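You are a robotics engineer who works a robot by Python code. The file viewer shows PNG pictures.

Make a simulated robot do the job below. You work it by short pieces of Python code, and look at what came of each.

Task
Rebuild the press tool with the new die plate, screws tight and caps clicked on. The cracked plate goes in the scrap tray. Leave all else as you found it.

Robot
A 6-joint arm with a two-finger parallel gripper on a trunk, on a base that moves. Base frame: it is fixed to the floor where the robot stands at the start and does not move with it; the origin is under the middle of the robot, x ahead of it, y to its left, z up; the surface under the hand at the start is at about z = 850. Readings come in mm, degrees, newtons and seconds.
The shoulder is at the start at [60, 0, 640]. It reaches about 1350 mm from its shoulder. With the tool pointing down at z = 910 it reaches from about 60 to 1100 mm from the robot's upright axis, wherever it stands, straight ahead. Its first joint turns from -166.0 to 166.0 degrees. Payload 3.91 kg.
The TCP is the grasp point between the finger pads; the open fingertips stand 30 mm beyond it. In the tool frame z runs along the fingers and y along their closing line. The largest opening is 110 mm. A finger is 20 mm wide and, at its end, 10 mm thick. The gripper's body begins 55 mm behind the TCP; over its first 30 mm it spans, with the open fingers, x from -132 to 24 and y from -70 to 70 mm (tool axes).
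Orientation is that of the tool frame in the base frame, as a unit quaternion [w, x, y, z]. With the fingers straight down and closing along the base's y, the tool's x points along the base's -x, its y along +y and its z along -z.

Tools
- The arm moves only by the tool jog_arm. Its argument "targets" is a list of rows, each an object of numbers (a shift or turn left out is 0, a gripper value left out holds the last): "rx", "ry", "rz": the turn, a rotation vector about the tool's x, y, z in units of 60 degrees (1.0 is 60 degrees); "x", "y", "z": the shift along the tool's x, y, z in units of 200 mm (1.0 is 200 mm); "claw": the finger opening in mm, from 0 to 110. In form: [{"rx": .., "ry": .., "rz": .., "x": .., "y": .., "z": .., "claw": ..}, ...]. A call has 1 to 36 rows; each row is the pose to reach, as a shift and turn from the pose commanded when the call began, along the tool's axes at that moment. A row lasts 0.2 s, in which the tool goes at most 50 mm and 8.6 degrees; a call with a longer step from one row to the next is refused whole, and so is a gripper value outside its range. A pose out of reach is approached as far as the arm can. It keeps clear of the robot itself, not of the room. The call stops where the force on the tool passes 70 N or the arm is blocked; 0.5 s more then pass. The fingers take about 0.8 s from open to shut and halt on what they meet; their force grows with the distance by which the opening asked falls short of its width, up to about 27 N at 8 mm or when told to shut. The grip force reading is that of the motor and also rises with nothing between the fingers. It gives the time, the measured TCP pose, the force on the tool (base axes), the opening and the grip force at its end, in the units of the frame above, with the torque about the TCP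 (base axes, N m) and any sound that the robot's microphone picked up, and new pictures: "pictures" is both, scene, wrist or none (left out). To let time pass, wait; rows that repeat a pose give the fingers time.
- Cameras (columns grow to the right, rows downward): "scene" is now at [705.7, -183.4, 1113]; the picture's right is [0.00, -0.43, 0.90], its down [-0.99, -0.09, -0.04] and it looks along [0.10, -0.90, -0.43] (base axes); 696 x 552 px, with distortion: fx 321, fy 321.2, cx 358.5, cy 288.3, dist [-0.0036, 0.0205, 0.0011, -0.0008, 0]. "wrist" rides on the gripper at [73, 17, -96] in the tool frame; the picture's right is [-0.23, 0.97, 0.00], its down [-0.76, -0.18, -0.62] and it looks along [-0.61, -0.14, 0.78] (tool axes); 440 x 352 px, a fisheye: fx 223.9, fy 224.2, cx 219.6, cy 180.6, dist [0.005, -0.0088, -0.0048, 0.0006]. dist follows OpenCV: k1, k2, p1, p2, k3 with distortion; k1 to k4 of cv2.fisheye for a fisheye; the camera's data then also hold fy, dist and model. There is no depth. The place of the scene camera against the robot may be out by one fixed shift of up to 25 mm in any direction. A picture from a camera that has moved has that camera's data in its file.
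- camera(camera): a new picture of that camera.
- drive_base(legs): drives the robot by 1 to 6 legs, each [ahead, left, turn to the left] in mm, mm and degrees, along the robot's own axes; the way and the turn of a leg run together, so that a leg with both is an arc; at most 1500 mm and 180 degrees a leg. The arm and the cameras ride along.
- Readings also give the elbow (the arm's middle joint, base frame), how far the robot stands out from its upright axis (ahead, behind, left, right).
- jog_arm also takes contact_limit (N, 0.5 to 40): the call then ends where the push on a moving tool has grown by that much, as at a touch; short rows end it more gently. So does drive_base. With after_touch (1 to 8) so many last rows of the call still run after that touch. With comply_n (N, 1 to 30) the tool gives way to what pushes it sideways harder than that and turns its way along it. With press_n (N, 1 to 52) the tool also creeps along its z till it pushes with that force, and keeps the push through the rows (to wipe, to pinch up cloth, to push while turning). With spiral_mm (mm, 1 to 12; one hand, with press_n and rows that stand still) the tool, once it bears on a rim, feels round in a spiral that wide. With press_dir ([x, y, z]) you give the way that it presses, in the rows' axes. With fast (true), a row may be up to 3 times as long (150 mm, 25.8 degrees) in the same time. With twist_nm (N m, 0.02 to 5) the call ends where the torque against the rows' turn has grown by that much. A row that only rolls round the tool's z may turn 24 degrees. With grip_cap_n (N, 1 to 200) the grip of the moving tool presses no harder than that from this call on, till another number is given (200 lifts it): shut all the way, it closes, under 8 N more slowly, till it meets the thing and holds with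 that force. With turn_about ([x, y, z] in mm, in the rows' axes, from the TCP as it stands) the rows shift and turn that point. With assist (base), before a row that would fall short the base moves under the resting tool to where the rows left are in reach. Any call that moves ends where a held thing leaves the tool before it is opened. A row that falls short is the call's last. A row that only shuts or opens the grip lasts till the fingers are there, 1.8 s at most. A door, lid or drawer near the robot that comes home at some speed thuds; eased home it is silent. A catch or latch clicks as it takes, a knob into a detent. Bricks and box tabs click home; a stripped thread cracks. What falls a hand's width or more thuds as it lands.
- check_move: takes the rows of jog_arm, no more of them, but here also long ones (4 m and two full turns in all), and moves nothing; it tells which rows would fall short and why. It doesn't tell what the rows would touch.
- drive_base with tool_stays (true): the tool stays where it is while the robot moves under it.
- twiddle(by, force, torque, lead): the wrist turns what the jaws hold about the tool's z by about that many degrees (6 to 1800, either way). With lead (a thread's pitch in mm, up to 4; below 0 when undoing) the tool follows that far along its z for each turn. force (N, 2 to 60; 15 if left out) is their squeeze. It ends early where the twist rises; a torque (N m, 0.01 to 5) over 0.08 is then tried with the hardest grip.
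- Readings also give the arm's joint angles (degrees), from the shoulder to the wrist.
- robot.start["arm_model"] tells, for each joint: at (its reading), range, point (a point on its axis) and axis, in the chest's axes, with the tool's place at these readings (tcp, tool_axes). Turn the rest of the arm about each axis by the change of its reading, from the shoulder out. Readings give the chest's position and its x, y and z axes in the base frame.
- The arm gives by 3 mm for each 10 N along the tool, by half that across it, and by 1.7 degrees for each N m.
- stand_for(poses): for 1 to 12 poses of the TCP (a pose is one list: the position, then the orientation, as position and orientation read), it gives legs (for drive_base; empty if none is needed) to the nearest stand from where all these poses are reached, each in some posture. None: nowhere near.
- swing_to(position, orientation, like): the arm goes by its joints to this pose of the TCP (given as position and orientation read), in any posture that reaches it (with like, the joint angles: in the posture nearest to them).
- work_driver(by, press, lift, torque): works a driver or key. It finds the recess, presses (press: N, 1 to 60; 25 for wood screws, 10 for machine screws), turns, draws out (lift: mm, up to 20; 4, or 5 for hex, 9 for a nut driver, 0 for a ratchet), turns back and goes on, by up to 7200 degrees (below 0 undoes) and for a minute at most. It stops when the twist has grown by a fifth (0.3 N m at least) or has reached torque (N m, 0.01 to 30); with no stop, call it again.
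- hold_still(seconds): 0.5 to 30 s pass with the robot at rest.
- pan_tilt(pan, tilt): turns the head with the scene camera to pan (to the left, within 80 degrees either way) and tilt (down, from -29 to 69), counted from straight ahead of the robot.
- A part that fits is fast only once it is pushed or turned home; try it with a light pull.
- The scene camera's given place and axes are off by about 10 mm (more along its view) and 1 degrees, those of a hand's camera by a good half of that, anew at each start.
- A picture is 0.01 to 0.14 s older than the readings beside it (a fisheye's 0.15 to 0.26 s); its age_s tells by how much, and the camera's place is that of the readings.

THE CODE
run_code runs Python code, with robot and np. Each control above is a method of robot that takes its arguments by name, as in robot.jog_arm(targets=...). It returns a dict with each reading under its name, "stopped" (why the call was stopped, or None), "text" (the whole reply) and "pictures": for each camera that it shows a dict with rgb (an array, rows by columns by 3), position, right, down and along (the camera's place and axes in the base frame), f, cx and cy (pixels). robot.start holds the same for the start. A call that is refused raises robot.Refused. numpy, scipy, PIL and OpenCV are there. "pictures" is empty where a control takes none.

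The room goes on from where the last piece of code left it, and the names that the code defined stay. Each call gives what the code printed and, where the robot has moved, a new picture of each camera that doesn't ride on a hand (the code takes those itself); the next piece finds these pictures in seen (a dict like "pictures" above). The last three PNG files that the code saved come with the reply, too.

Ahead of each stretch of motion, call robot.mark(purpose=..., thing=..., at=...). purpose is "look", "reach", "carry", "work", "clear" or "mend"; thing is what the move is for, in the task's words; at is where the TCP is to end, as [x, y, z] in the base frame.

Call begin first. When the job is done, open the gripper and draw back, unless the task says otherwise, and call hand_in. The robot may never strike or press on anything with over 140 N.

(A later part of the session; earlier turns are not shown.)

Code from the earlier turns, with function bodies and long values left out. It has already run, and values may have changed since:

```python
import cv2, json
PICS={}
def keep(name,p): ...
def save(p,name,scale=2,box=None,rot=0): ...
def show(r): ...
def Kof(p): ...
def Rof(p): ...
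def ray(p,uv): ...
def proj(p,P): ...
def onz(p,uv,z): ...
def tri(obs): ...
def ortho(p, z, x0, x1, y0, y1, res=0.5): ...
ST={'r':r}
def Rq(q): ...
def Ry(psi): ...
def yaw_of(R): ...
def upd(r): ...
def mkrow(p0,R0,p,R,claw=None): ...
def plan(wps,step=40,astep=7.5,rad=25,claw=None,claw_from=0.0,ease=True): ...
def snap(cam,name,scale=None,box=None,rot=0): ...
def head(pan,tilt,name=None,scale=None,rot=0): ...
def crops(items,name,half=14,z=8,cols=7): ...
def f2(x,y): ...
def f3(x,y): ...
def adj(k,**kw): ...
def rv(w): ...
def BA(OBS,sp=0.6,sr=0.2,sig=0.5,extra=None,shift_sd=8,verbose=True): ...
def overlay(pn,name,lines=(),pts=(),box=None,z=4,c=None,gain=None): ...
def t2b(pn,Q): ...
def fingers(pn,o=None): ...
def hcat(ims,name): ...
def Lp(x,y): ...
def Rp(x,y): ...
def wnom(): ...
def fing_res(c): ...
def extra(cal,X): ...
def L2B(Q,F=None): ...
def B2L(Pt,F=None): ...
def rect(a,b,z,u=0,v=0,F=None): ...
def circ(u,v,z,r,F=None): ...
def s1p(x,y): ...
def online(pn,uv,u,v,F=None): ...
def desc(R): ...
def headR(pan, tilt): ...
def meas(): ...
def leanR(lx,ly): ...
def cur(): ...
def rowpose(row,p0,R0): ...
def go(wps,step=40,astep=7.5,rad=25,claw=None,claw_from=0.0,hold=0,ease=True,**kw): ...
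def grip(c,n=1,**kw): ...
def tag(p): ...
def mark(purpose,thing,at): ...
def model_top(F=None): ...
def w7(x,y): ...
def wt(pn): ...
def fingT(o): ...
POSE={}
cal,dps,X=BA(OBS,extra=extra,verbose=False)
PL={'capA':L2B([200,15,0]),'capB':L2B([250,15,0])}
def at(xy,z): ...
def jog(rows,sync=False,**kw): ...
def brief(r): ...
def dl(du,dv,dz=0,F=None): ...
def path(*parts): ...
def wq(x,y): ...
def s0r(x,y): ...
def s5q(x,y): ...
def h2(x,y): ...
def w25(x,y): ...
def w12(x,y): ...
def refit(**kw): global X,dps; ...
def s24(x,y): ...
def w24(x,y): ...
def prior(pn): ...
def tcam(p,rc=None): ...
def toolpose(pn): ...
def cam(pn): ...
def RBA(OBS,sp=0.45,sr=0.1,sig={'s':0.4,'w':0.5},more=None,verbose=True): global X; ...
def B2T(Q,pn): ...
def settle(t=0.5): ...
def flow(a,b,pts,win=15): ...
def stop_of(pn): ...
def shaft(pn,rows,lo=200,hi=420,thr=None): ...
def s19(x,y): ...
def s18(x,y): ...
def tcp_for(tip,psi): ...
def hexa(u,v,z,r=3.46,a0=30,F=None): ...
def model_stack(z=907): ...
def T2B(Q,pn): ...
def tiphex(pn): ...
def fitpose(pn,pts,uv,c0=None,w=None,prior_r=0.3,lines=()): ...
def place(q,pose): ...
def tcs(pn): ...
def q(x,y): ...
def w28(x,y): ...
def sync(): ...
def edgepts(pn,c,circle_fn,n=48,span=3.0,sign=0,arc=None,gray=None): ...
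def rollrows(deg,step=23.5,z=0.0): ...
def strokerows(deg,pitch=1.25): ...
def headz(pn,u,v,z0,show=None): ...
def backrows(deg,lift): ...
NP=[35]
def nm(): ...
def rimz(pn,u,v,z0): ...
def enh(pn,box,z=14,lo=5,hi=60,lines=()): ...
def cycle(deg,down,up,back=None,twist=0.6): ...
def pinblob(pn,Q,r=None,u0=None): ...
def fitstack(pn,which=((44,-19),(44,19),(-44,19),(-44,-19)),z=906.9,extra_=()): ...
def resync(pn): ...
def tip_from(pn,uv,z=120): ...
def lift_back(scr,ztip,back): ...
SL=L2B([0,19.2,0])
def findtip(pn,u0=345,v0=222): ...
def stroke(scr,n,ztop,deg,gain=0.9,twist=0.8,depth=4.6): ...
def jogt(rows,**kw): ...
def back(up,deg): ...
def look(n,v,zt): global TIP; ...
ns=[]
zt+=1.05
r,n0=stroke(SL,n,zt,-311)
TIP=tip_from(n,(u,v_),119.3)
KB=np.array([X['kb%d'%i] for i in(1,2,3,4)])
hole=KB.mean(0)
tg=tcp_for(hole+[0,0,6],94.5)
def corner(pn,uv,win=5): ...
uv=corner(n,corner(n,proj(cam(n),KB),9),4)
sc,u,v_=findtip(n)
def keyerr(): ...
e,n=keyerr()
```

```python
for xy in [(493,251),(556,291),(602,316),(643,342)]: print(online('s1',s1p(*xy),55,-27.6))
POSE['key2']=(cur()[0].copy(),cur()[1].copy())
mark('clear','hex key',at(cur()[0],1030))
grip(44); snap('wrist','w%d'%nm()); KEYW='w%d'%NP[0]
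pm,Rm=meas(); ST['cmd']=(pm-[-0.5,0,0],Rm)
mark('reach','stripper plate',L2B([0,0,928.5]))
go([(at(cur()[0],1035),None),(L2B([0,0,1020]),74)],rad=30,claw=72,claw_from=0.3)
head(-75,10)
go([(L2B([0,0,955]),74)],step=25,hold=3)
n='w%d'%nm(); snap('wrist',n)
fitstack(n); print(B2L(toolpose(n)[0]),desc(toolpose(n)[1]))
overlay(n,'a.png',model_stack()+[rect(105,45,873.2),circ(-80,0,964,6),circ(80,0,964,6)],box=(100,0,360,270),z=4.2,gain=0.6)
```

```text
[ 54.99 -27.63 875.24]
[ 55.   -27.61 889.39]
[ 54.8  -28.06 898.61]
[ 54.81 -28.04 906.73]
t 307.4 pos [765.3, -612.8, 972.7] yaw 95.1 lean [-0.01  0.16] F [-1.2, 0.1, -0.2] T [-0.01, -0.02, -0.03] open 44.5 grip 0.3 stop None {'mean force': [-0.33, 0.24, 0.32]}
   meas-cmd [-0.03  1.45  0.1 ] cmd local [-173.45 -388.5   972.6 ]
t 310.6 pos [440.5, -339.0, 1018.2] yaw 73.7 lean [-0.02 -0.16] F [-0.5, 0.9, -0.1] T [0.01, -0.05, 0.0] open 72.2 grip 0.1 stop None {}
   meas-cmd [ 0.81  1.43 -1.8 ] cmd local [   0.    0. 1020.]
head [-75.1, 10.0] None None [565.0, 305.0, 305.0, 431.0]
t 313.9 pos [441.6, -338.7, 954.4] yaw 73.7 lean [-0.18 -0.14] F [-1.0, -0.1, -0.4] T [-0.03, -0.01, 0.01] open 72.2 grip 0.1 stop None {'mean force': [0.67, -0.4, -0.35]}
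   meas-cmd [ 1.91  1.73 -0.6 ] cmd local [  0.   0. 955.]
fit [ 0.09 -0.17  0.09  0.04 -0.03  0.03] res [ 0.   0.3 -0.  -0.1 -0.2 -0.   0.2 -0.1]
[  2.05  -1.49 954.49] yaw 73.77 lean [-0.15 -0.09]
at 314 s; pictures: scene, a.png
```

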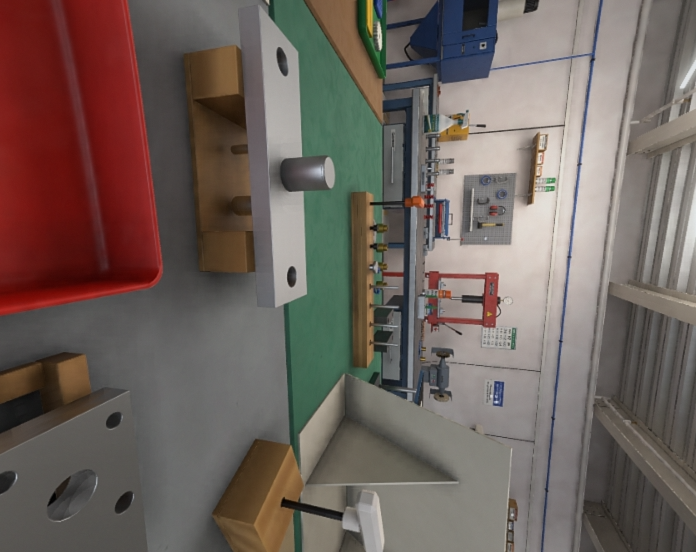

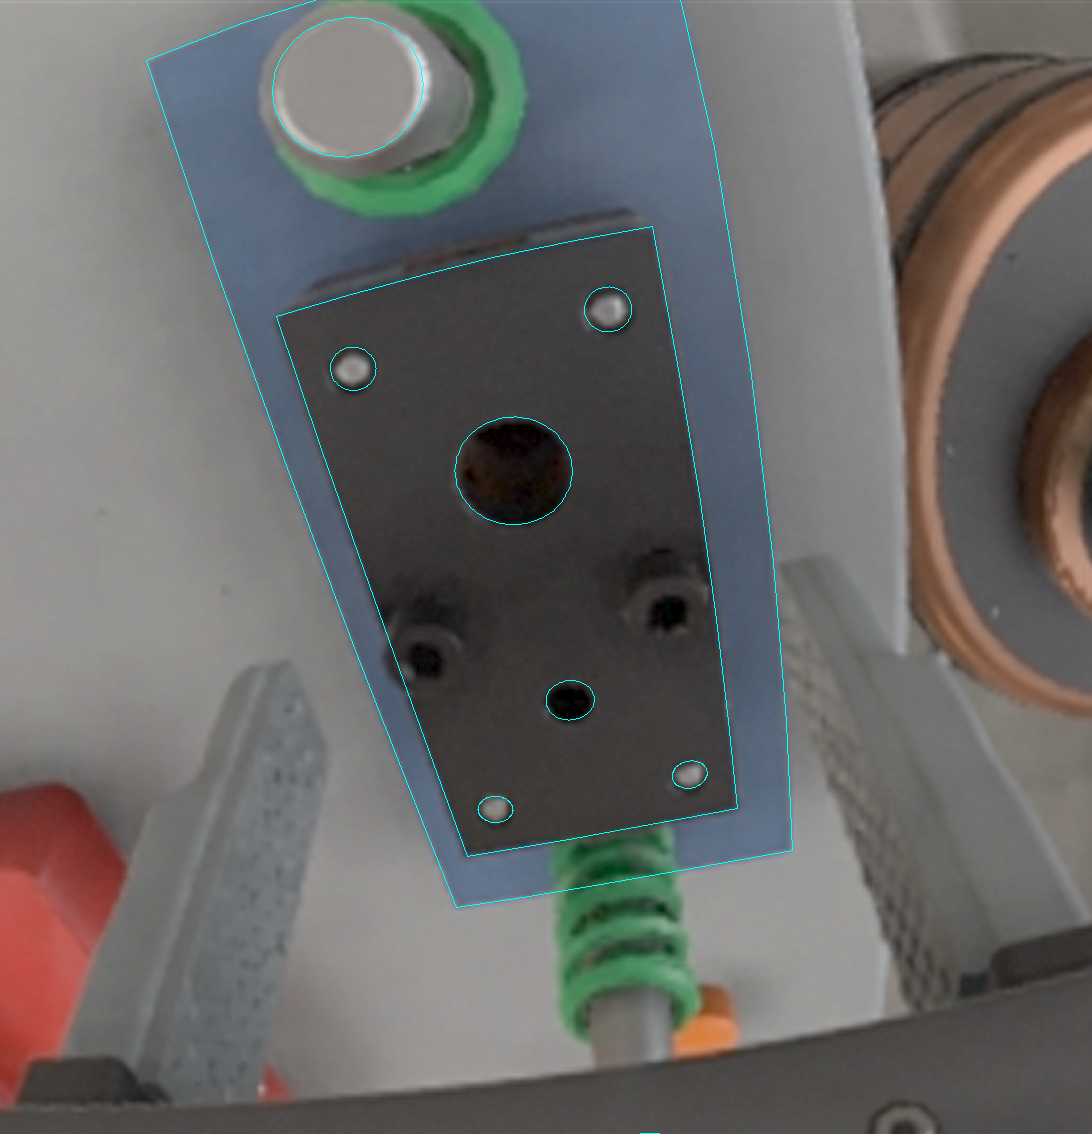

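```python
def aim(n,local,psi=74.0,F=None):
    """commanded position that brings the TCP from where picture n saw it to a local point"""
    return cur()[0]+(L2B(local,F)-toolpose(n)[0])
def fixR(n,psi):
    return Ry(psi)@toolpose(n)[1].T@cur()[1]
r=go([(aim(n,[0,0,930.2]),fixR(n,74))],step=5,ease=False,contact_limit=6,hold=3)
n='w%d'%nm(); snap('wrist',n)
fitstack(n); print(B2L(toolpose(n)[0]),desc(toolpose(n)[1]))
overlay(n,'a.png',model_stack()+[rect(105,45,873.2),circ(-80,0,964,6),circ(80,0,964,6)],box=(100,0,360,270),z=4.2,gain=0.6)
```

```text
t 315.7 pos [439.6, -341.0, 929.4] yaw 73.9 lean [ 0.32 -0.05] F [1.1, 0.6, 0.2] T [0.02, 0.03, 0.01] open 72.2 grip 0.0 stop None {'mean force': [-0.03, 0.08, -0.05]}
   meas-cmd [ 1.91  0.99 -1.31] cmd local [ -2.05   1.49 930.71]
fit [-0.23  0.62 -0.66  0.06  0.01  0.07] res [ 0.3  0.  -0.   0.2 -0.2  0.1  0.1 -0.2]
[ -0.04   0.33 928.74] yaw 73.97 lean [0.31 0.02]
at 316 s; pictures: scene, a.png
```

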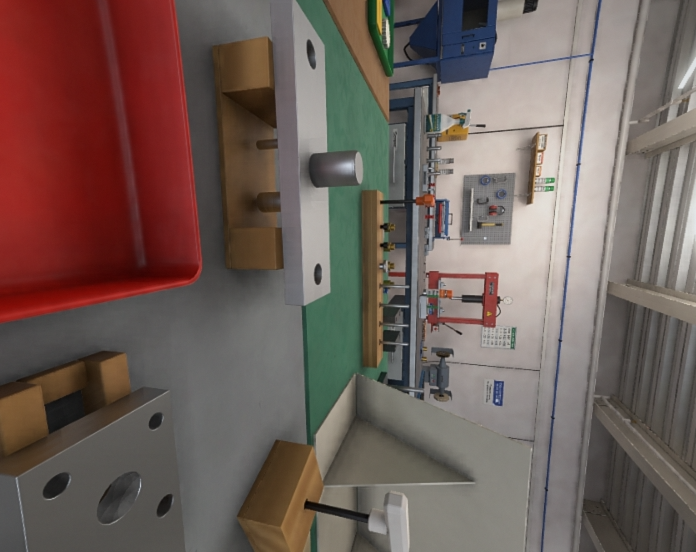

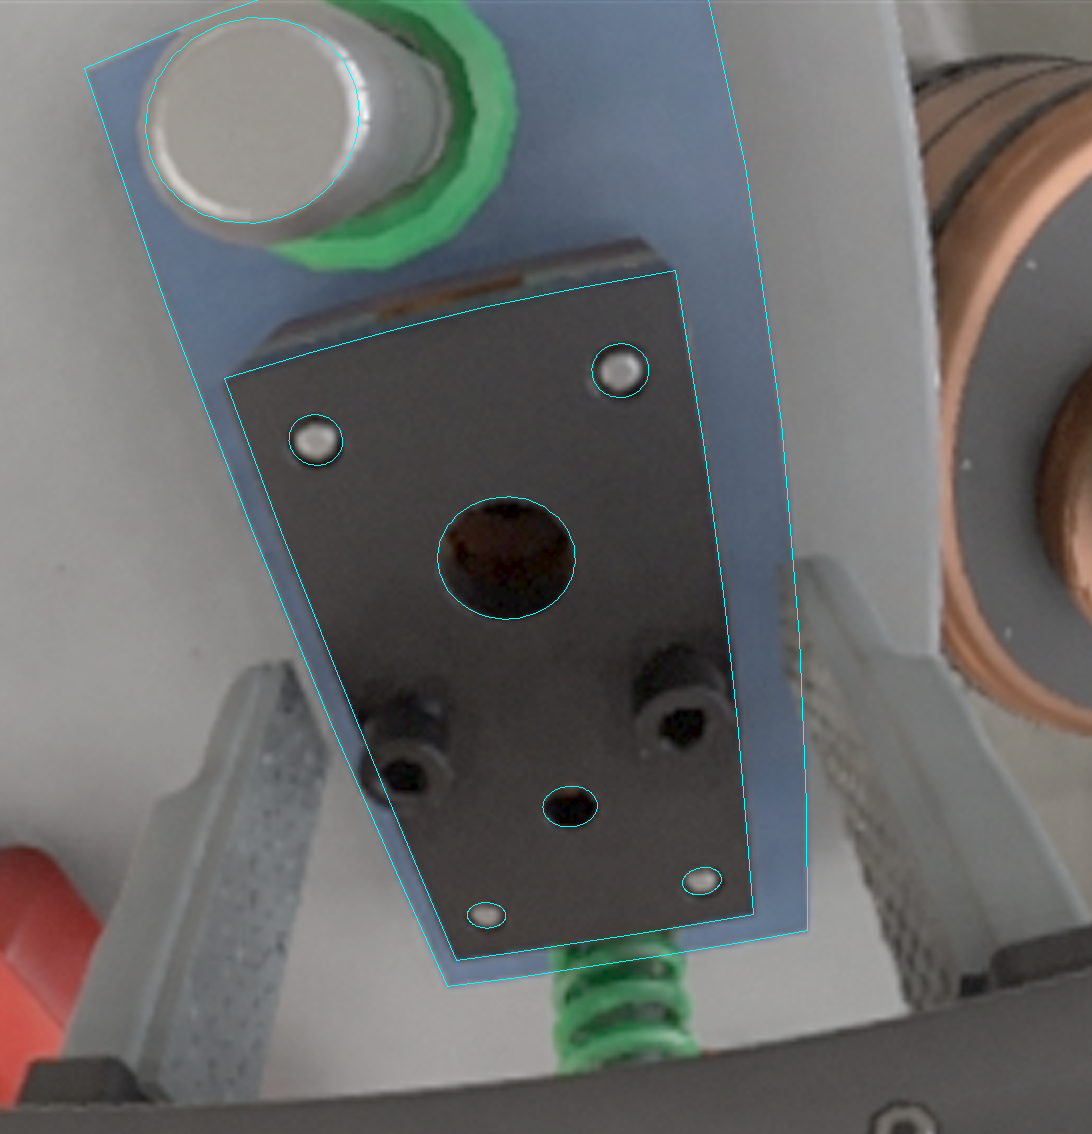

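```python
jog([dict(z=-1.3/200,claw=62),dict(z=-1.3/200,claw=0),dict(z=-1.3/200,claw=0),dict(z=-1.3/200,claw=0)])
n='w%d'%nm(); snap('wrist',n); REF={'strip':n}
POSE['strip']=(cur()[0].copy(),cur()[1].copy())
mark('carry','stripper plate',cur()[0]+[0,0,55])
r=go([(cur()[0]+[0,0,16],None)],step=2.5,ease=False,contact_limit=12,hold=3)
n2='w%d'%nm(); snap('wrist',n2)
hcat([overlay(n_,None,box=(130,30,320,260),z=4.2,gain=0.6) for n_ in(n,n2)],'a.png')
```

```text
t 317.0 pos [438.9, -340.9, 930.4] yaw 73.9 lean [ 0.23 -0.11] F [-1.5, -1.5, 0.2] T [0.04, -0.09, 0.0] open 56.1 grip 26.8 stop None {'mean force': [-0.92, -0.35, 0.79]}
   meas-cmd [ 1.21  1.09 -1.61] cmd local [ -2.05   1.49 932.01]
t 319.2 pos [441.3, -341.2, 947.0] yaw 73.7 lean [0.09 0.07] F [-0.1, 0.4, -5.0] T [0.04, -0.03, 0.02] open 56.1 grip 26.8 stop None {'mean force': [0.05, 0.02, -4.16]}
   meas-cmd [ 3.61  0.79 -1.01] cmd local [ -2.05   1.49 948.01]
at 319 s; pictures: scene, a.png
```

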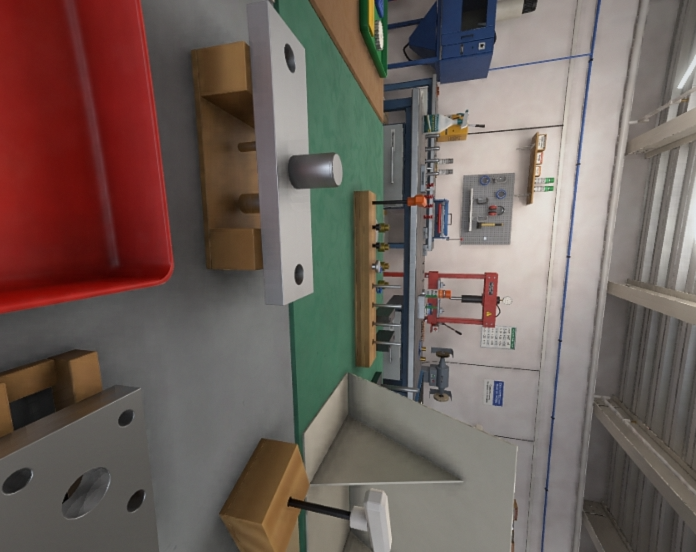

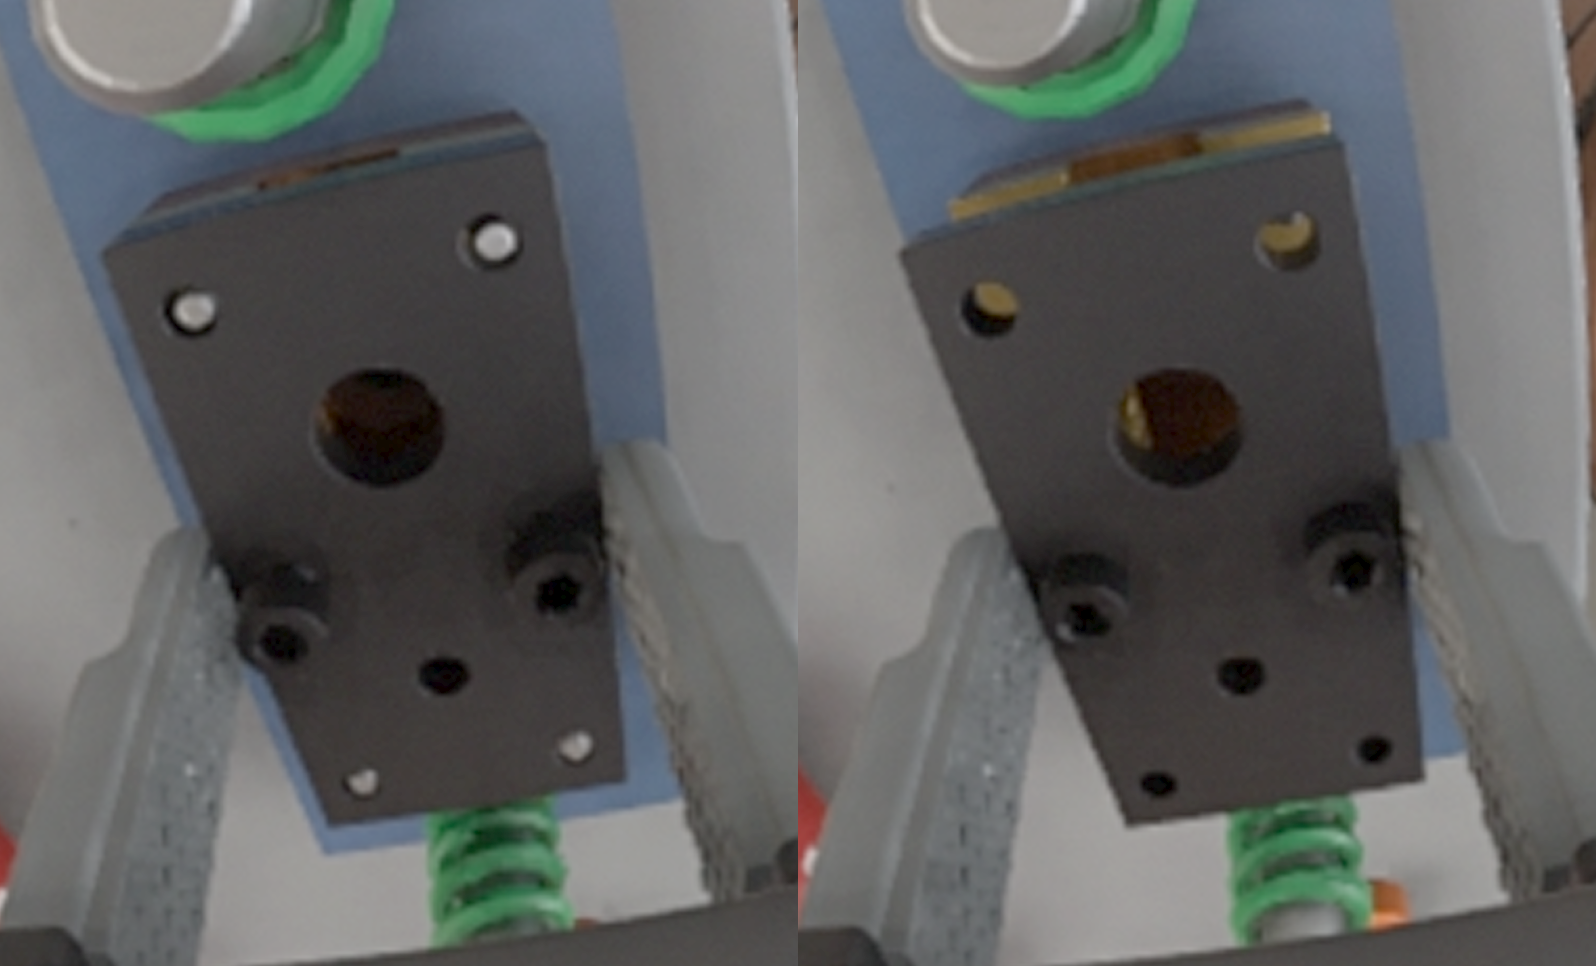

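```python
r=go([(cur()[0]+[-1.0,0,22],None),(cur()[0]+[-1.0,0,42],None)],step=6,rad=0,ease=False,hold=2)
n2='w%d'%nm(); snap('wrist',n2)
overlay(n2,'a.png',box=(130,30,320,260),z=4.2,gain=0.6)
```

```text
t 321.4 pos [437.5, -340.3, 988.1] yaw 73.7 lean [0.09 0.07] F [0.4, -1.2, -3.9] T [0.02, -0.01, 0.02] open 56.1 grip 26.8 stop None {'mean force': [0.28, -0.05, -4.19]}
   meas-cmd [ 0.81  1.69 -1.91] cmd local [ -2.33   2.45 990.01]
at 321 s; pictures: scene, a.png
```

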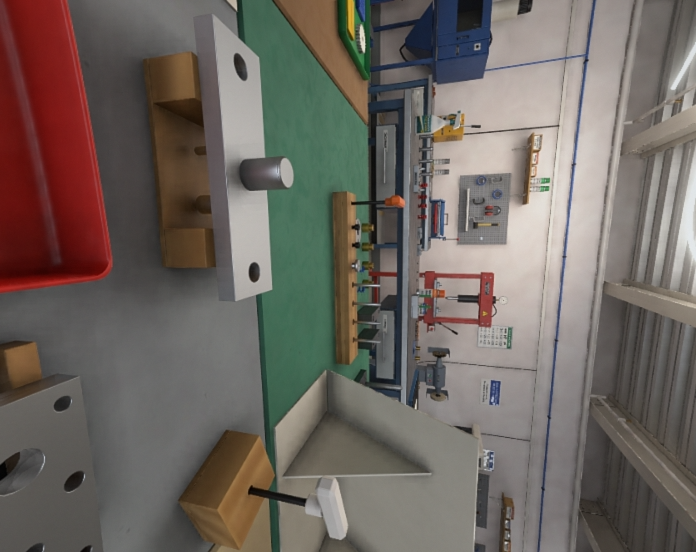

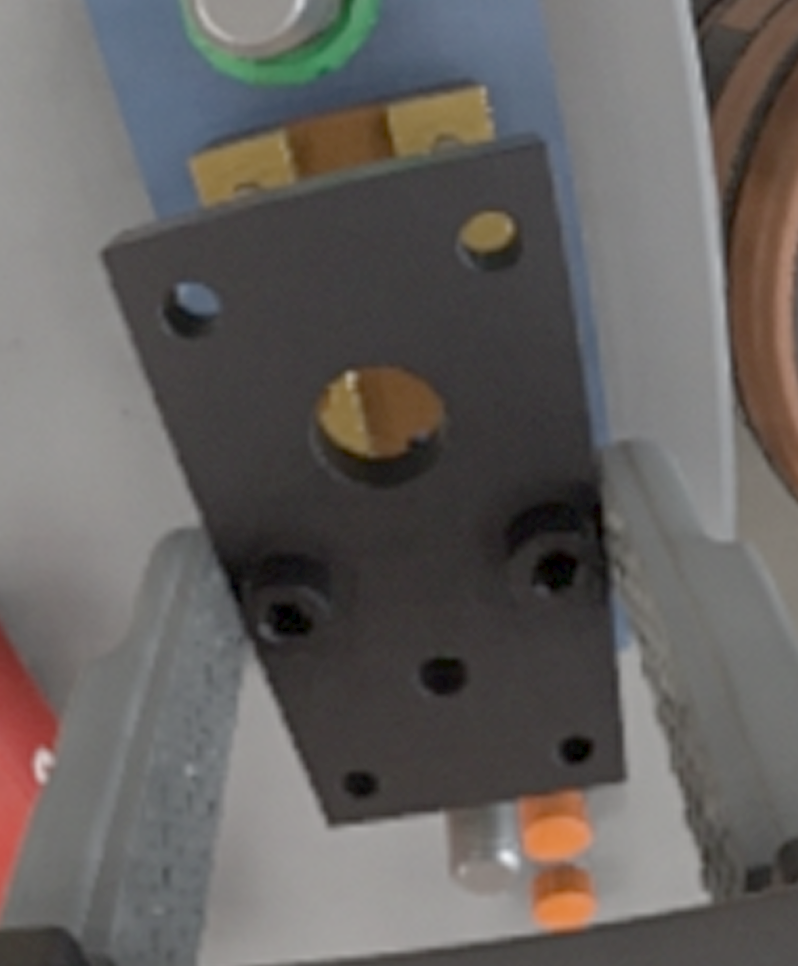

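```python
PL['strip']=L2B([-25,-125,0])
mark('carry','stripper plate',at(PL['strip'],882))
go([(L2B([-2,-75,990]),None),(at(PL['strip'],975),None),(at(PL['strip'],922),None)],rad=35,step=30)
r=go([(at(PL['strip'],876),None)],step=4,ease=False,contact_limit=4)
n2='w%d'%nm(); snap('wrist',n2)
overlay(n2,'a.png',box=(130,30,320,280),z=4.2,gain=0.6)
```

```text
t 323.5 pos [554.1, -396.4, 921.7] yaw 73.7 lean [0.09 0.07] F [-0.3, 0.6, -3.8] T [0.03, -0.03, -0.02] open 56.1 grip 27.4 stop None {}
   meas-cmd [ 1.14  2.52 -0.3 ] cmd local [ -25. -125.  922.]
t 326.5 pos [555.8, -398.0, 881.6] yaw 73.7 lean [ 0.07 -0.09] F [0.9, -0.2, -2.8] T [0.01, 0.01, 0.02] open 56.1 grip 26.7 stop stopped in row 12: the force on the tool changed by as much as was asked; the commanded pose now lies on the row's line, as far along as the tool got {}
   meas-cmd [2.84 0.92 0.  ] cmd local [ -25.  -125.   881.6]
at 327 s; pictures: scene, a.png
```

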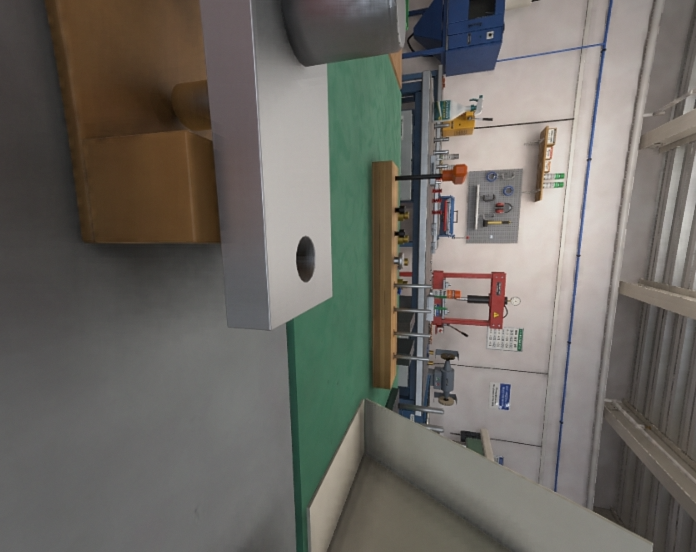

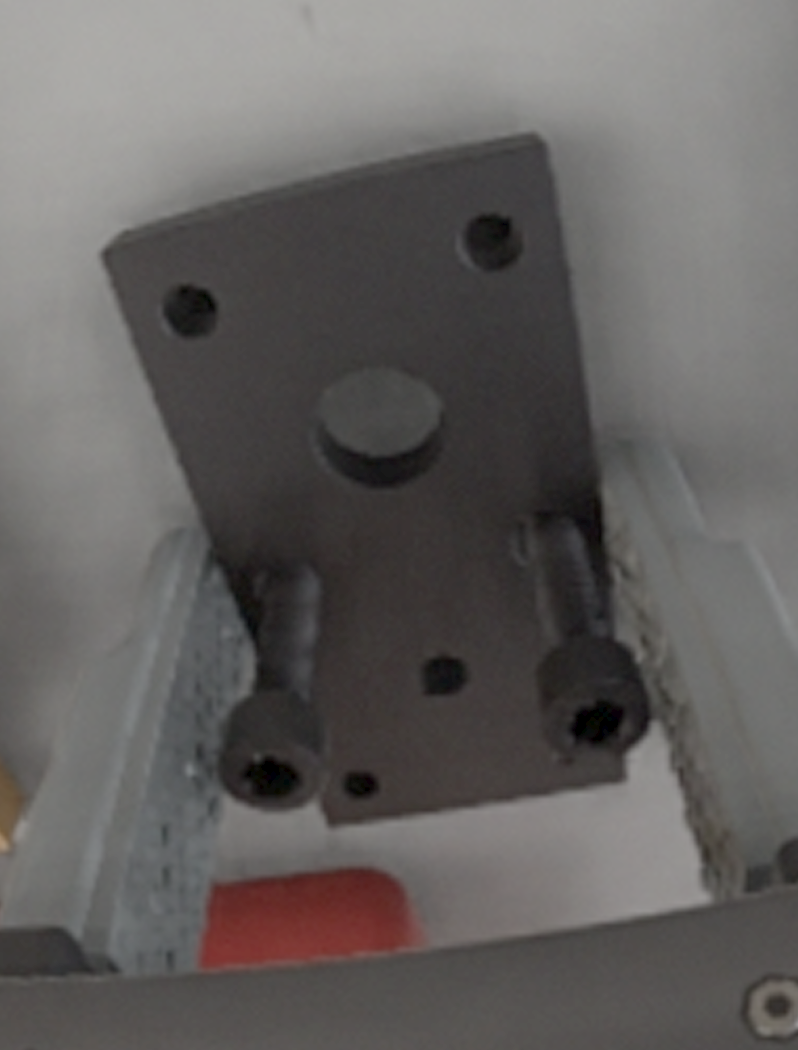

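```python
mark('clear','stripper plate',at(PL['strip'],945))
jog([dict(z=0.8/200),dict(z=0.8/200,claw=76),dict(z=0.8/200,claw=76)]); PL['strip']=cur()[0].copy()
n='w%d'%nm(); snap('wrist',n); REF['strip_tbl']=n
BIAS=np.array([1.6,1.0,-1.0])
mark('reach','guide strip',L2B([0,-18.5,921]))
go([(at(PL['strip'],965),None),(L2B([0,-60,965])-BIAS,None),(L2B([0,-18.5,960])-BIAS,None),(L2B([0,-18.5,942])-BIAS,None)],rad=20,step=30,claw=27,claw_from=0.5,hold=3)
n='w%d'%nm(); snap('wrist',n)
fitstack(n); print(B2L(toolpose(n)[0]),desc(toolpose(n)[1]))
overlay(n,'a.png',[rect(55,9,899,0,18.5),rect(55,9,899,0,-18.5),rect(105,45,873.2)]+[circ(a,b,906.9,2) for a in(44,-44) for b in(19,-19)],box=(120,30,380,270),z=4.5,gain=0.7)
```

```text
t 327.4 pos [555.2, -397.5, 881.4] yaw 73.7 lean [0.09 0.07] F [0.1, 0.0, -0.4] T [-0.03, 0.02, 0.01] open 75.8 grip 0.1 stop None {'mean force': [-0.44, -0.08, 0.63]}
   meas-cmd [2.24 1.42 0.6 ] cmd local [ -25.  -125.   880.8]
t 329.7 pos [459.3, -345.2, 943.2] yaw 73.7 lean [0.09 0.07] F [1.3, 0.0, 0.2] T [-0.01, -0.02, 0.01] open 26.4 grip 0.0 stop None {'mean force': [0.0, -0.02, -0.18]}
   meas-cmd [3.43 1.33 0.2 ] cmd local [ -1.4  -17.24 943.  ]
fit [-0.04  0.25  0.74  0.15 -0.07 -0.15] res [ 0.4  0.3 -0.7  0.4 -0.4 -0.4  0.6 -0.2]
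[  1.05 -20.06 943.94] yaw 73.59 lean [0.16 0.22]
at 330 s; pictures: scene, a.png
```

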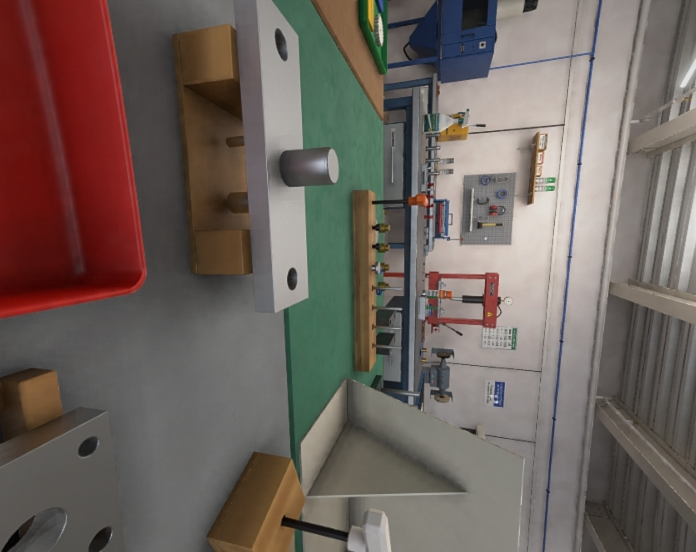

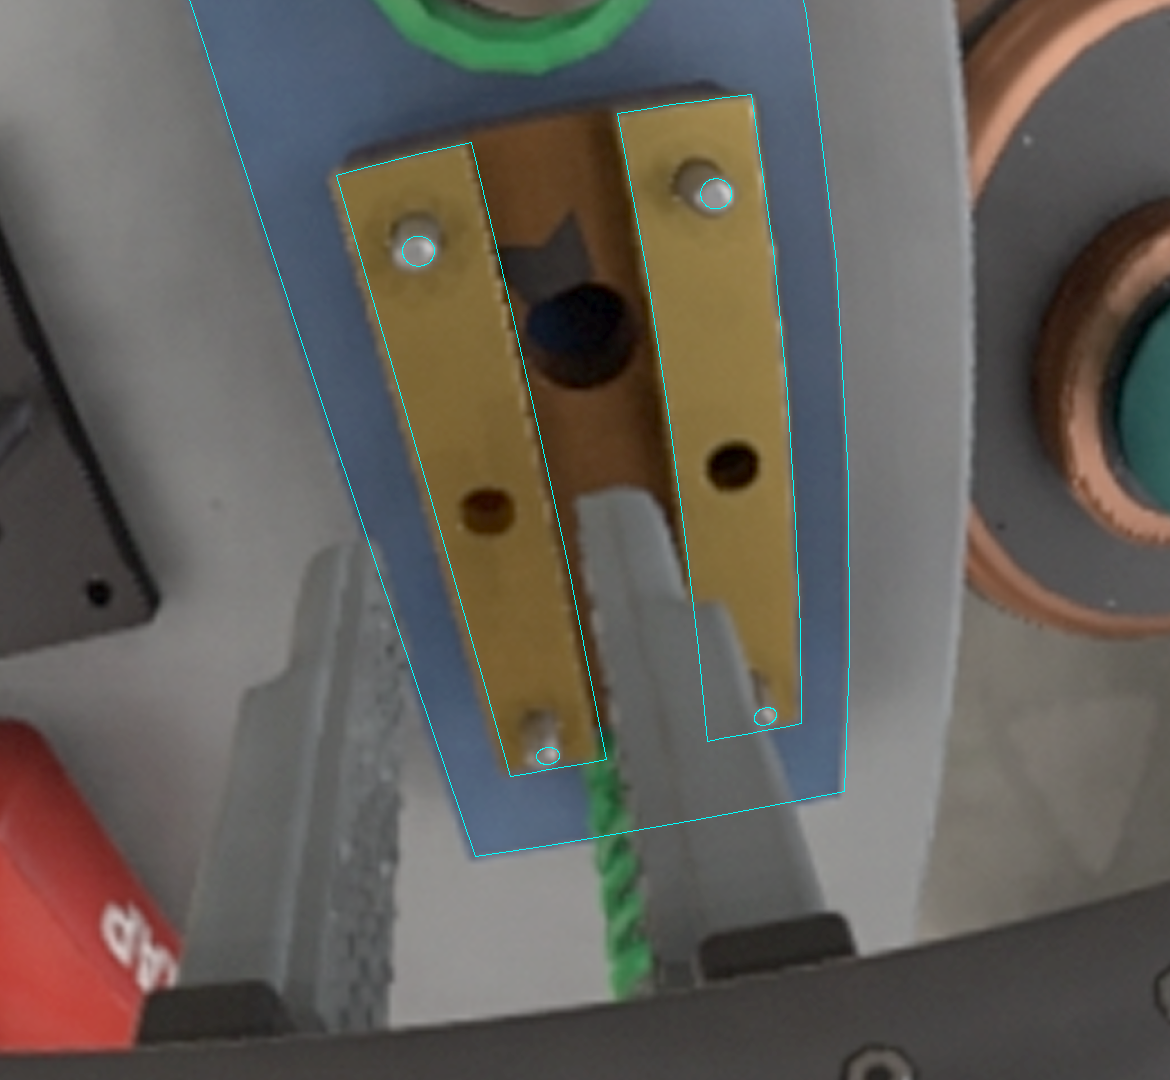

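```python
r=go([(aim(n,[0,-19,935]),fixR(n,74)),(aim(n,[0,-19,921.5]),fixR(n,74))],step=5,rad=3,ease=False,contact_limit=5,hold=2)
if not r['stopped']:
    grip(0,n=3)
    n='w%d'%nm(); snap('wrist',n); REF['gR']=n
    fitstack(n,((-44,-19),(-44,19),(44,-19))); print(B2L(toolpose(n)[0]),desc(toolpose(n)[1]))
    POSE['gR']=(cur()[0].copy(),cur()[1].copy())
    mark('carry','guide strip',cur()[0]+[0,0,35])
    r=go([(cur()[0]+[0,0,28],None)],step=4,ease=False,contact_limit=8,hold=2)
    n2='w%d'%nm(); snap('wrist',n2)
    hcat([overlay(n_,None,box=(150,30,340,270),z=4.2,gain=0.7) for n_ in(n,n2)],'a.png')
```

```text
t 331.3 pos [457.1, -345.9, 921.2] yaw 74.5 lean [-0.14 -0.39] F [-0.9, 0.7, 2.0] T [0.03, 0.06, 0.0] open 26.6 grip 0.1 stop None {'mean force': [0.43, -0.03, 0.48]}
   meas-cmd [2.53 1.35 0.64] cmd local [ -2.45 -16.18 920.56]
t 332.3 pos [457.4, -345.8, 921.2] yaw 74.5 lean [-0.2 -0.3] F [1.4, 0.2, 0.9] T [-0.05, -0.02, 0.04] open 17.7 grip 27.0 stop None {'mean force': [0.43, -0.26, 1.69]}
   meas-cmd [2.83 1.45 0.64] cmd local [ -2.45 -16.18 920.56]
fit [ 0.09  0.11 -0.03  0.14 -0.1  -0.05] res [ 0.5 -0.1 -0.4 -0.2 -0.2  0.4]
[ -0.15 -18.56 921.17] yaw 74.43 lean [-0.11 -0.16]
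t 334.5 pos [456.0, -345.6, 948.0] yaw 74.5 lean [-0.2 -0.3] F [0.5, 0.6, -1.3] T [-0.05, 0.01, -0.02] open 17.7 grip 27.3 stop None {'mean force': [-0.15, -0.07, -1.16]}
   meas-cmd [ 1.43  1.65 -0.56] cmd local [ -2.45 -16.18 948.56]
at 335 s; pictures: scene, a.png
```

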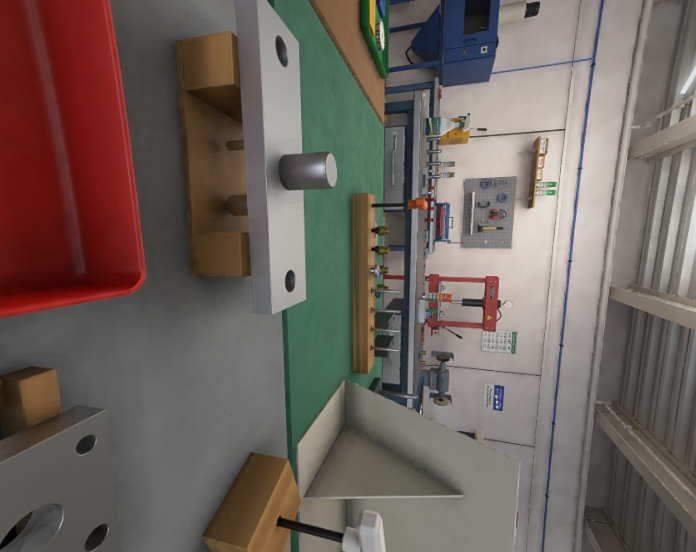

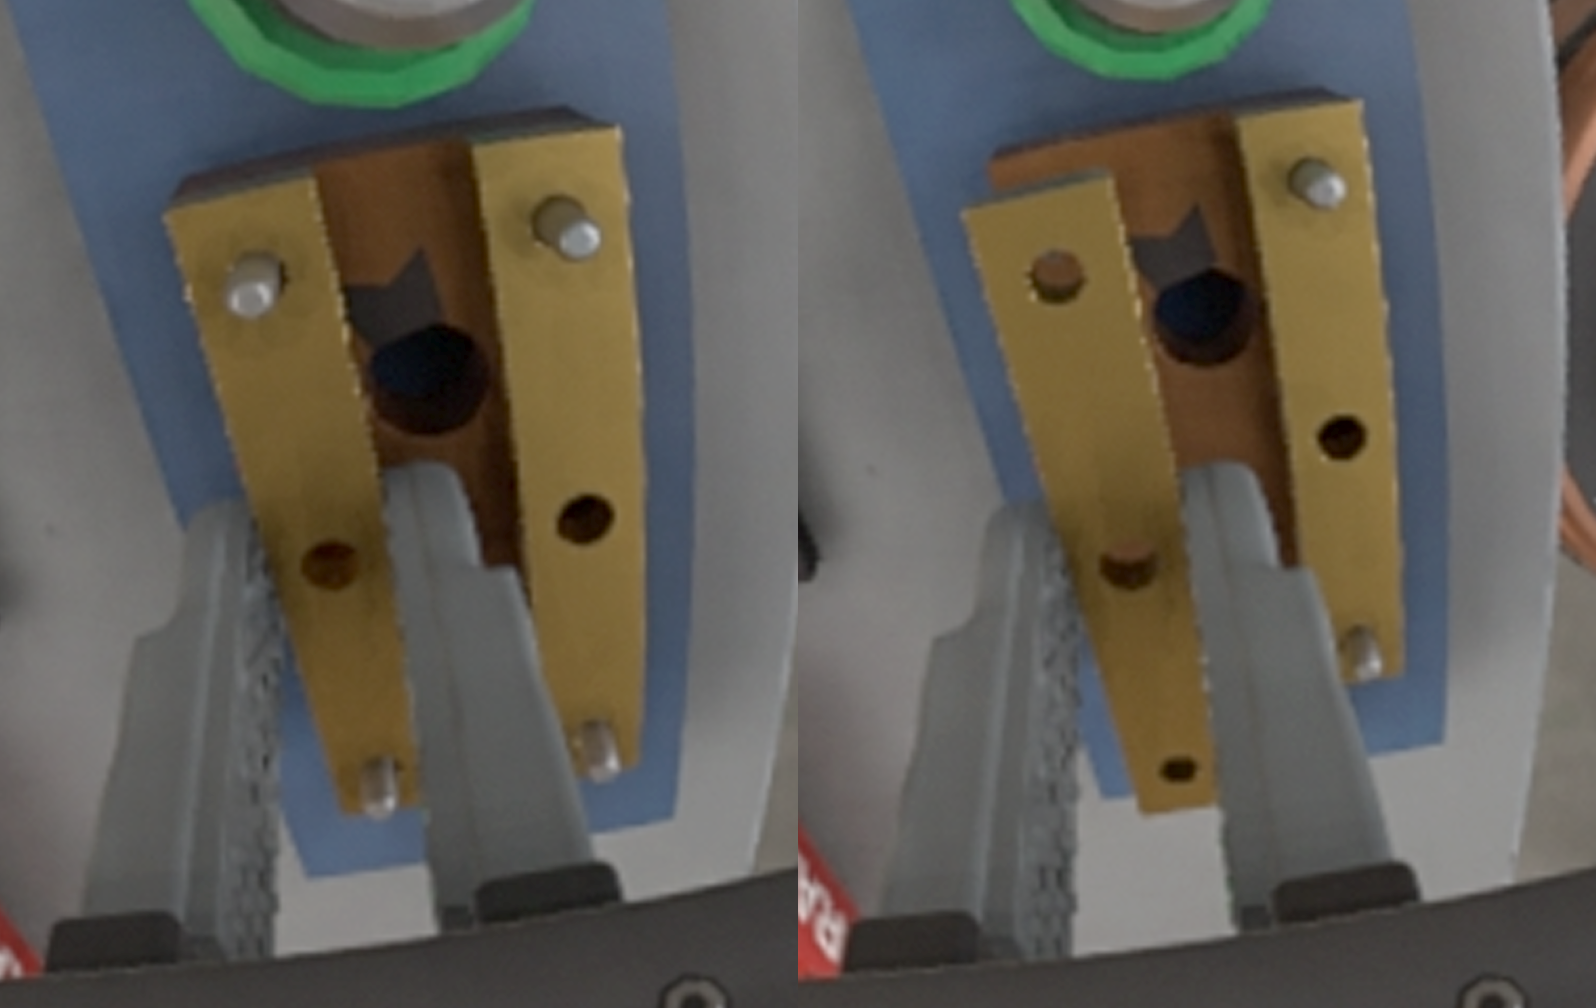

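```python
PL['gR']=L2B([200,-100,0]); PL['gL']=L2B([200,-52,0])
mark('carry','guide strip',at(PL['gR'],881))
go([(L2B([10,-85,948]),74),(at(PL['gR'],945),74),(at(PL['gR'],888),74)],rad=40,step=35)
r=go([(at(PL['gR'],876),None)],step=4,ease=False,contact_limit=3)
mark('clear','guide strip',at(PL['gR'],930))
grip(30,n=2); PL['gR']=cur()[0].copy()
n='w%d'%nm(); snap('wrist',n); REF['gR_tbl']=n
BIAS=np.array([2.2,1.3,0])
mark('reach','guide strip',L2B([0,19,922]))
go([(at(PL['gR'],950),None),(L2B([0,-70,955])-BIAS,None),(L2B([0,19,955])-BIAS,None),(L2B([0,19,942])-BIAS,None)],rad=40,step=35,claw=27,claw_from=0.5,hold=3)
n='w%d'%nm(); snap('wrist',n)
fitstack(n,((-44,-19),(-44,19),(44,19))); print(B2L(toolpose(n)[0]),desc(toolpose(n)[1]))
a=overlay(n,None,[rect(55,9,899,0,19),rect(55,28,891),rect(105,45,873.2)]+[circ(a,b,906.9,2) for a in(44,-44) for b in(19,-19)],box=(100,30,320,270),z=4,gain=0.7)
hcat([a,overlay(REF['gR_tbl'],None,box=(130,30,320,270),z=4)],'a.png')
```

```text
t 337.8 pos [594.7, -175.2, 886.4] yaw 73.7 lean [0.25 0.05] F [-0.8, -0.7, -1.2] T [-0.01, 0.01, 0.0] open 17.7 grip 27.0 stop None {}
   meas-cmd [ 3.76  0.54 -1.6 ] cmd local [ 200. -100.  888.]
t 339.2 pos [594.8, -176.5, 880.9] yaw 73.7 lean [0.25 0.05] F [-0.4, -0.8, -1.1] T [-0.01, 0.0, -0.04] open 17.7 grip 26.7 stop stopped in row 4: the force on the tool changed by as much as was asked; the commanded pose now lies on the row's line, as far along as the tool got {}
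   meas-cmd [ 3.86 -0.76  0.  ] cmd local [ 200.  -100.   880.9]
t 339.8 pos [594.8, -176.7, 880.8] yaw 73.7 lean [ 0.16 -0.02] F [0.0, 0.6, 0.0] T [-0.01, 0.01, -0.02] open 29.9 grip 0.0 stop None {'mean force': [-0.01, -0.09, -0.03]}
   meas-cmd [ 3.86 -0.96 -0.1 ] cmd local [ 200.  -100.   880.9]
t 342.6 pos [421.3, -336.3, 940.8] yaw 73.7 lean [ 0.23 -0.11] F [0.0, 0.6, 0.2] T [0.0, 0.01, -0.03] open 26.8 grip 0.0 stop None {'mean force': [-0.21, -0.48, -0.34]}
   meas-cmd [ 2.07  0.2  -1.2 ] cmd local [ -1.86  20.76 942.  ]
fit [ 1.04  1.5   1.13  0.12  0.01 -0.01] res [ 0.4 -0.1 -0.4 -0.2 -0.   0.3]
[  0.63  18.23 941.93] yaw 73.73 lean [0.22 0.  ]
at 343 s; pictures: scene, a.png
```

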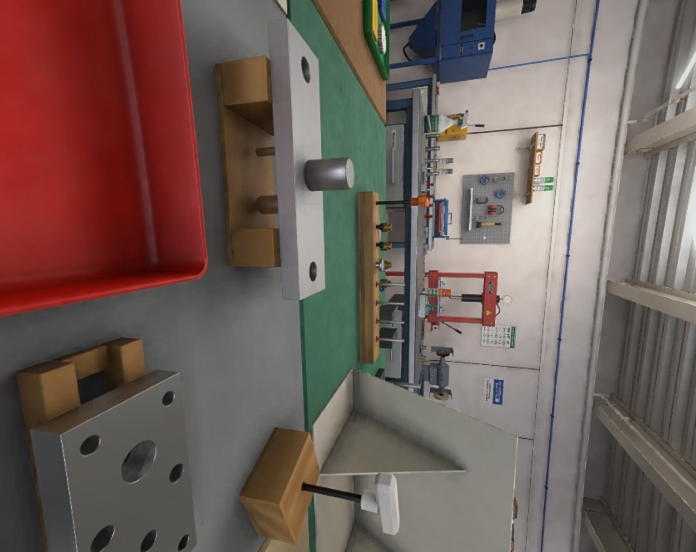

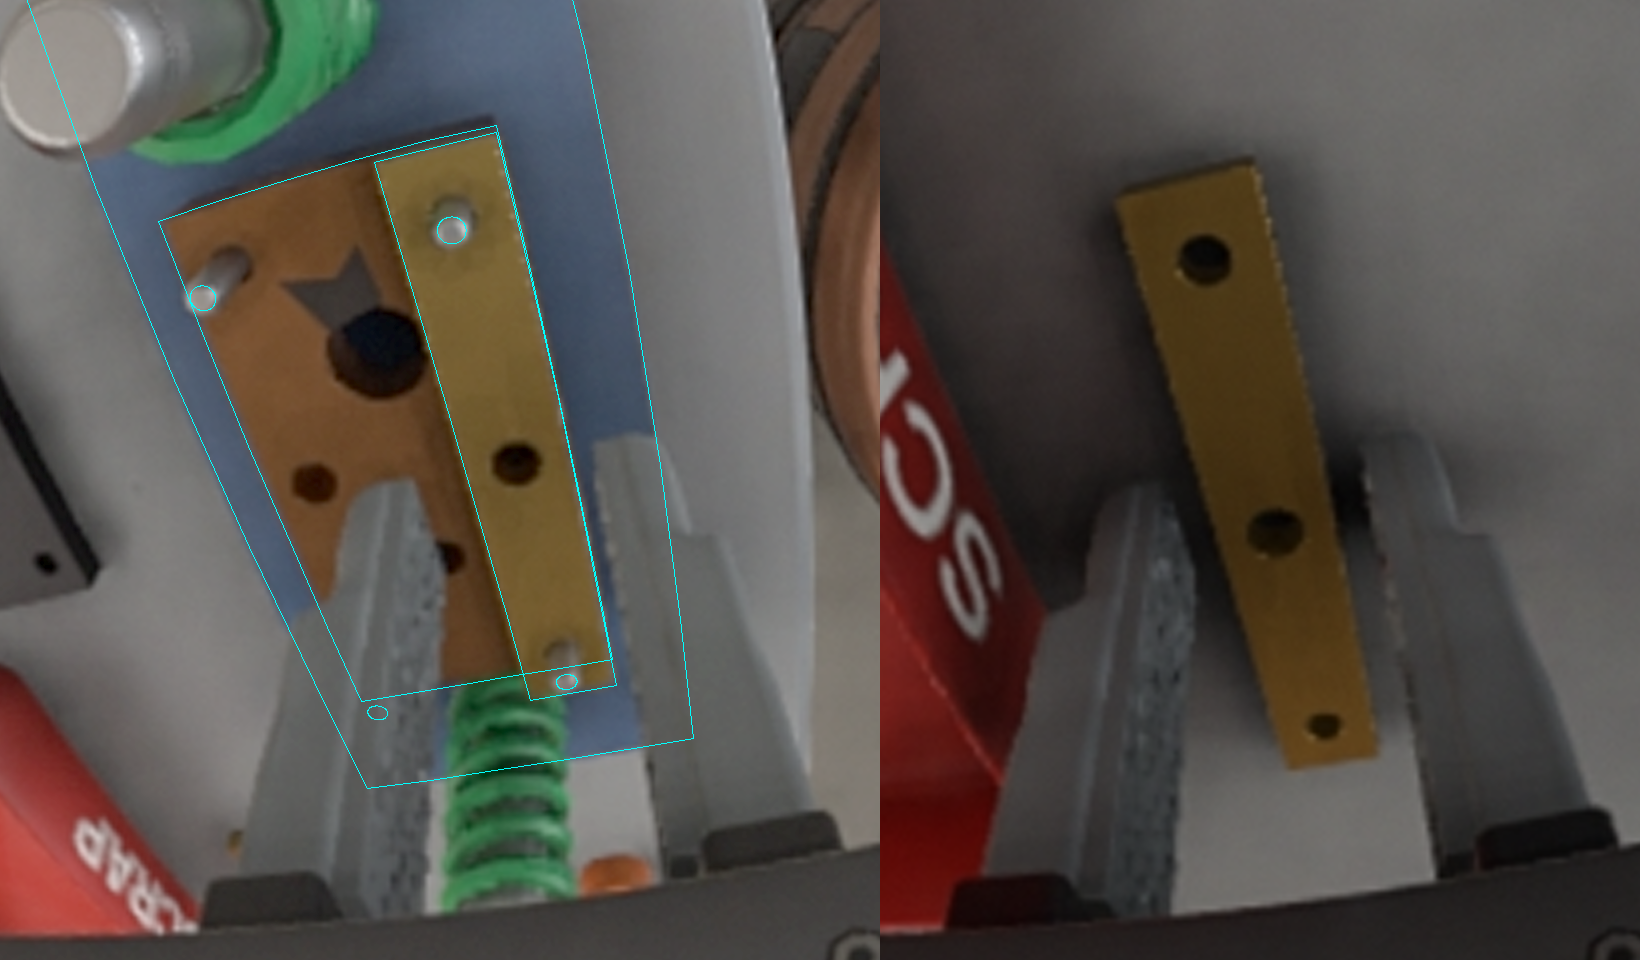

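```python
r=go([(aim(n,[0,19,935]),fixR(n,74)),(aim(n,[0,19,922.5]),fixR(n,74))],step=5,rad=3,ease=False,contact_limit=5,hold=1)
assert not r['stopped']
grip(0,n=3)
n='w%d'%nm(); snap('wrist',n); REF['gL']=n
fitstack(n,((-44,-19),(-44,19),(44,19))); print(B2L(toolpose(n)[0]),desc(toolpose(n)[1]))
POSE['gL']=(cur()[0].copy(),cur()[1].copy())
mark('carry','guide strip',at(PL['gL'],881))
r=go([(cur()[0]+[0,0,27],None)],step=4,ease=False,contact_limit=8)
assert not r['stopped']
n2='w%d'%nm(); snap('wrist',n2)
go([(L2B([5,-62,950]),74),(at(PL['gL'],950),74),(at(PL['gL'],889),74)],rad=25,step=35)
r=go([(at(PL['gL'],876),None)],step=4,ease=False,contact_limit=3)
mark('clear','guide strip',at(PL['gL'],930))
grip(30,n=2); PL['gL']=cur()[0].copy()
n='w%d'%nm(); snap('wrist',n); REF['gL_tbl']=n
mark('reach','cracked plate',L2B([0,0,909]))
go([(at(PL['gL'],955),None),(L2B([0,-65,958])-BIAS,None),(L2B([0,0,958])-BIAS,None),(L2B([0,0,935])-BIAS,None)],rad=25,step=35,claw=72,claw_from=0.7,hold=3)
n='w%d'%nm(); snap('wrist',n)
fitstack(n); print(B2L(toolpose(n)[0]),desc(toolpose(n)[1]))
a=overlay(n,None,[rect(55,28,891),rect(55,28,873.2),rect(105,45,873.2)]+[circ(a,b,906.9,2) for a in(44,-44) for b in(19,-19)],box=(120,30,340,270),z=4,gain=0.7)
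hcat([a,overlay(REF['gL_tbl'],None,box=(100,30,320,270),z=4)],'a.png')
```

```text
t 343.9 pos [420.0, -335.9, 921.2] yaw 73.7 lean [ 0.23 -0.11] F [0.5, -0.5, -0.2] T [0.0, 0.0, 0.01] open 26.8 grip 0.1 stop None {}
   meas-cmd [ 1.69  0.99 -1.37] cmd local [ -2.48  21.53 922.57]
t 344.9 pos [420.2, -335.4, 921.1] yaw 73.9 lean [0.02 0.16] F [-1.0, 0.3, -0.6] T [-0.05, 0.04, -0.03] open 17.6 grip 26.4 stop None {'mean force': [-0.17, -0.39, 0.59]}
   meas-cmd [ 1.89  1.49 -1.47] cmd local [ -2.48  21.53 922.57]
fit [ 0.5  -0.27  1.48  0.08 -0.02 -0.16] res [ 0.2  0.1  0.1 -0.2 -0.4  0.2]
[ -0.65  19.57 922.58] yaw 73.74 lean [0.04 0.24]
t 346.8 pos [421.0, -335.9, 949.6] yaw 73.9 lean [0.18 0.14] F [0.4, -0.1, -1.9] T [0.05, -0.02, 0.02] open 17.6 grip 27.7 stop None {}
   meas-cmd [2.69 0.99 0.03] cmd local [ -2.48  21.53 949.57]
t 349.4 pos [549.3, -163.0, 888.3] yaw 73.9 lean [0.18 0.14] F [0.6, -1.2, -1.8] T [0.0, -0.01, -0.02] open 17.6 grip 26.8 stop None {}
   meas-cmd [ 4.5  -0.49 -0.7 ] cmd local [200. -52. 889.]
t 350.9 pos [547.9, -163.1, 881.4] yaw 73.9 lean [0.18 0.14] F [0.8, 0.2, 1.0] T [0.11, 0.0, 0.0] open 17.6 grip 26.8 stop stopped in row 4: the force on the tool changed by as much as was asked; the commanded pose now lies on the row's line, as far along as the tool got {}
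   meas-cmd [ 3.1  -0.59  0.  ] cmd local [200.  -52.  881.4]
t 351.6 pos [547.8, -163.2, 881.2] yaw 73.9 lean [0.02 0.16] F [-0.3, -0.3, 0.1] T [-0.01, 0.0, -0.03] open 29.6 grip 0.0 stop None {'mean force': [-0.25, 0.18, 0.31]}
   meas-cmd [ 3.   -0.69 -0.2 ] cmd local [200.  -52.  881.4]
t 354.5 pos [440.4, -341.5, 935.9] yaw 73.9 lean [0.09 0.07] F [0.7, 0.4, 0.7] T [-0.01, 0.0, 0.0] open 71.8 grip 0.1 stop None {'mean force': [-0.18, -0.14, -0.37]}
   meas-cmd [2.91 0.23 0.9 ] cmd local [ -1.86   1.76 935.  ]
fit [-0.68 -0.06  0.76  0.17 -0.13 -0.26] res [-0.7  0.9  0.  -0.4 -0.4 -0.1  0.9 -0.2]
[ -1.08  -0.34 936.66] yaw 73.65 lean [0.22 0.24]
at 355 s; pictures: scene, a.png
```

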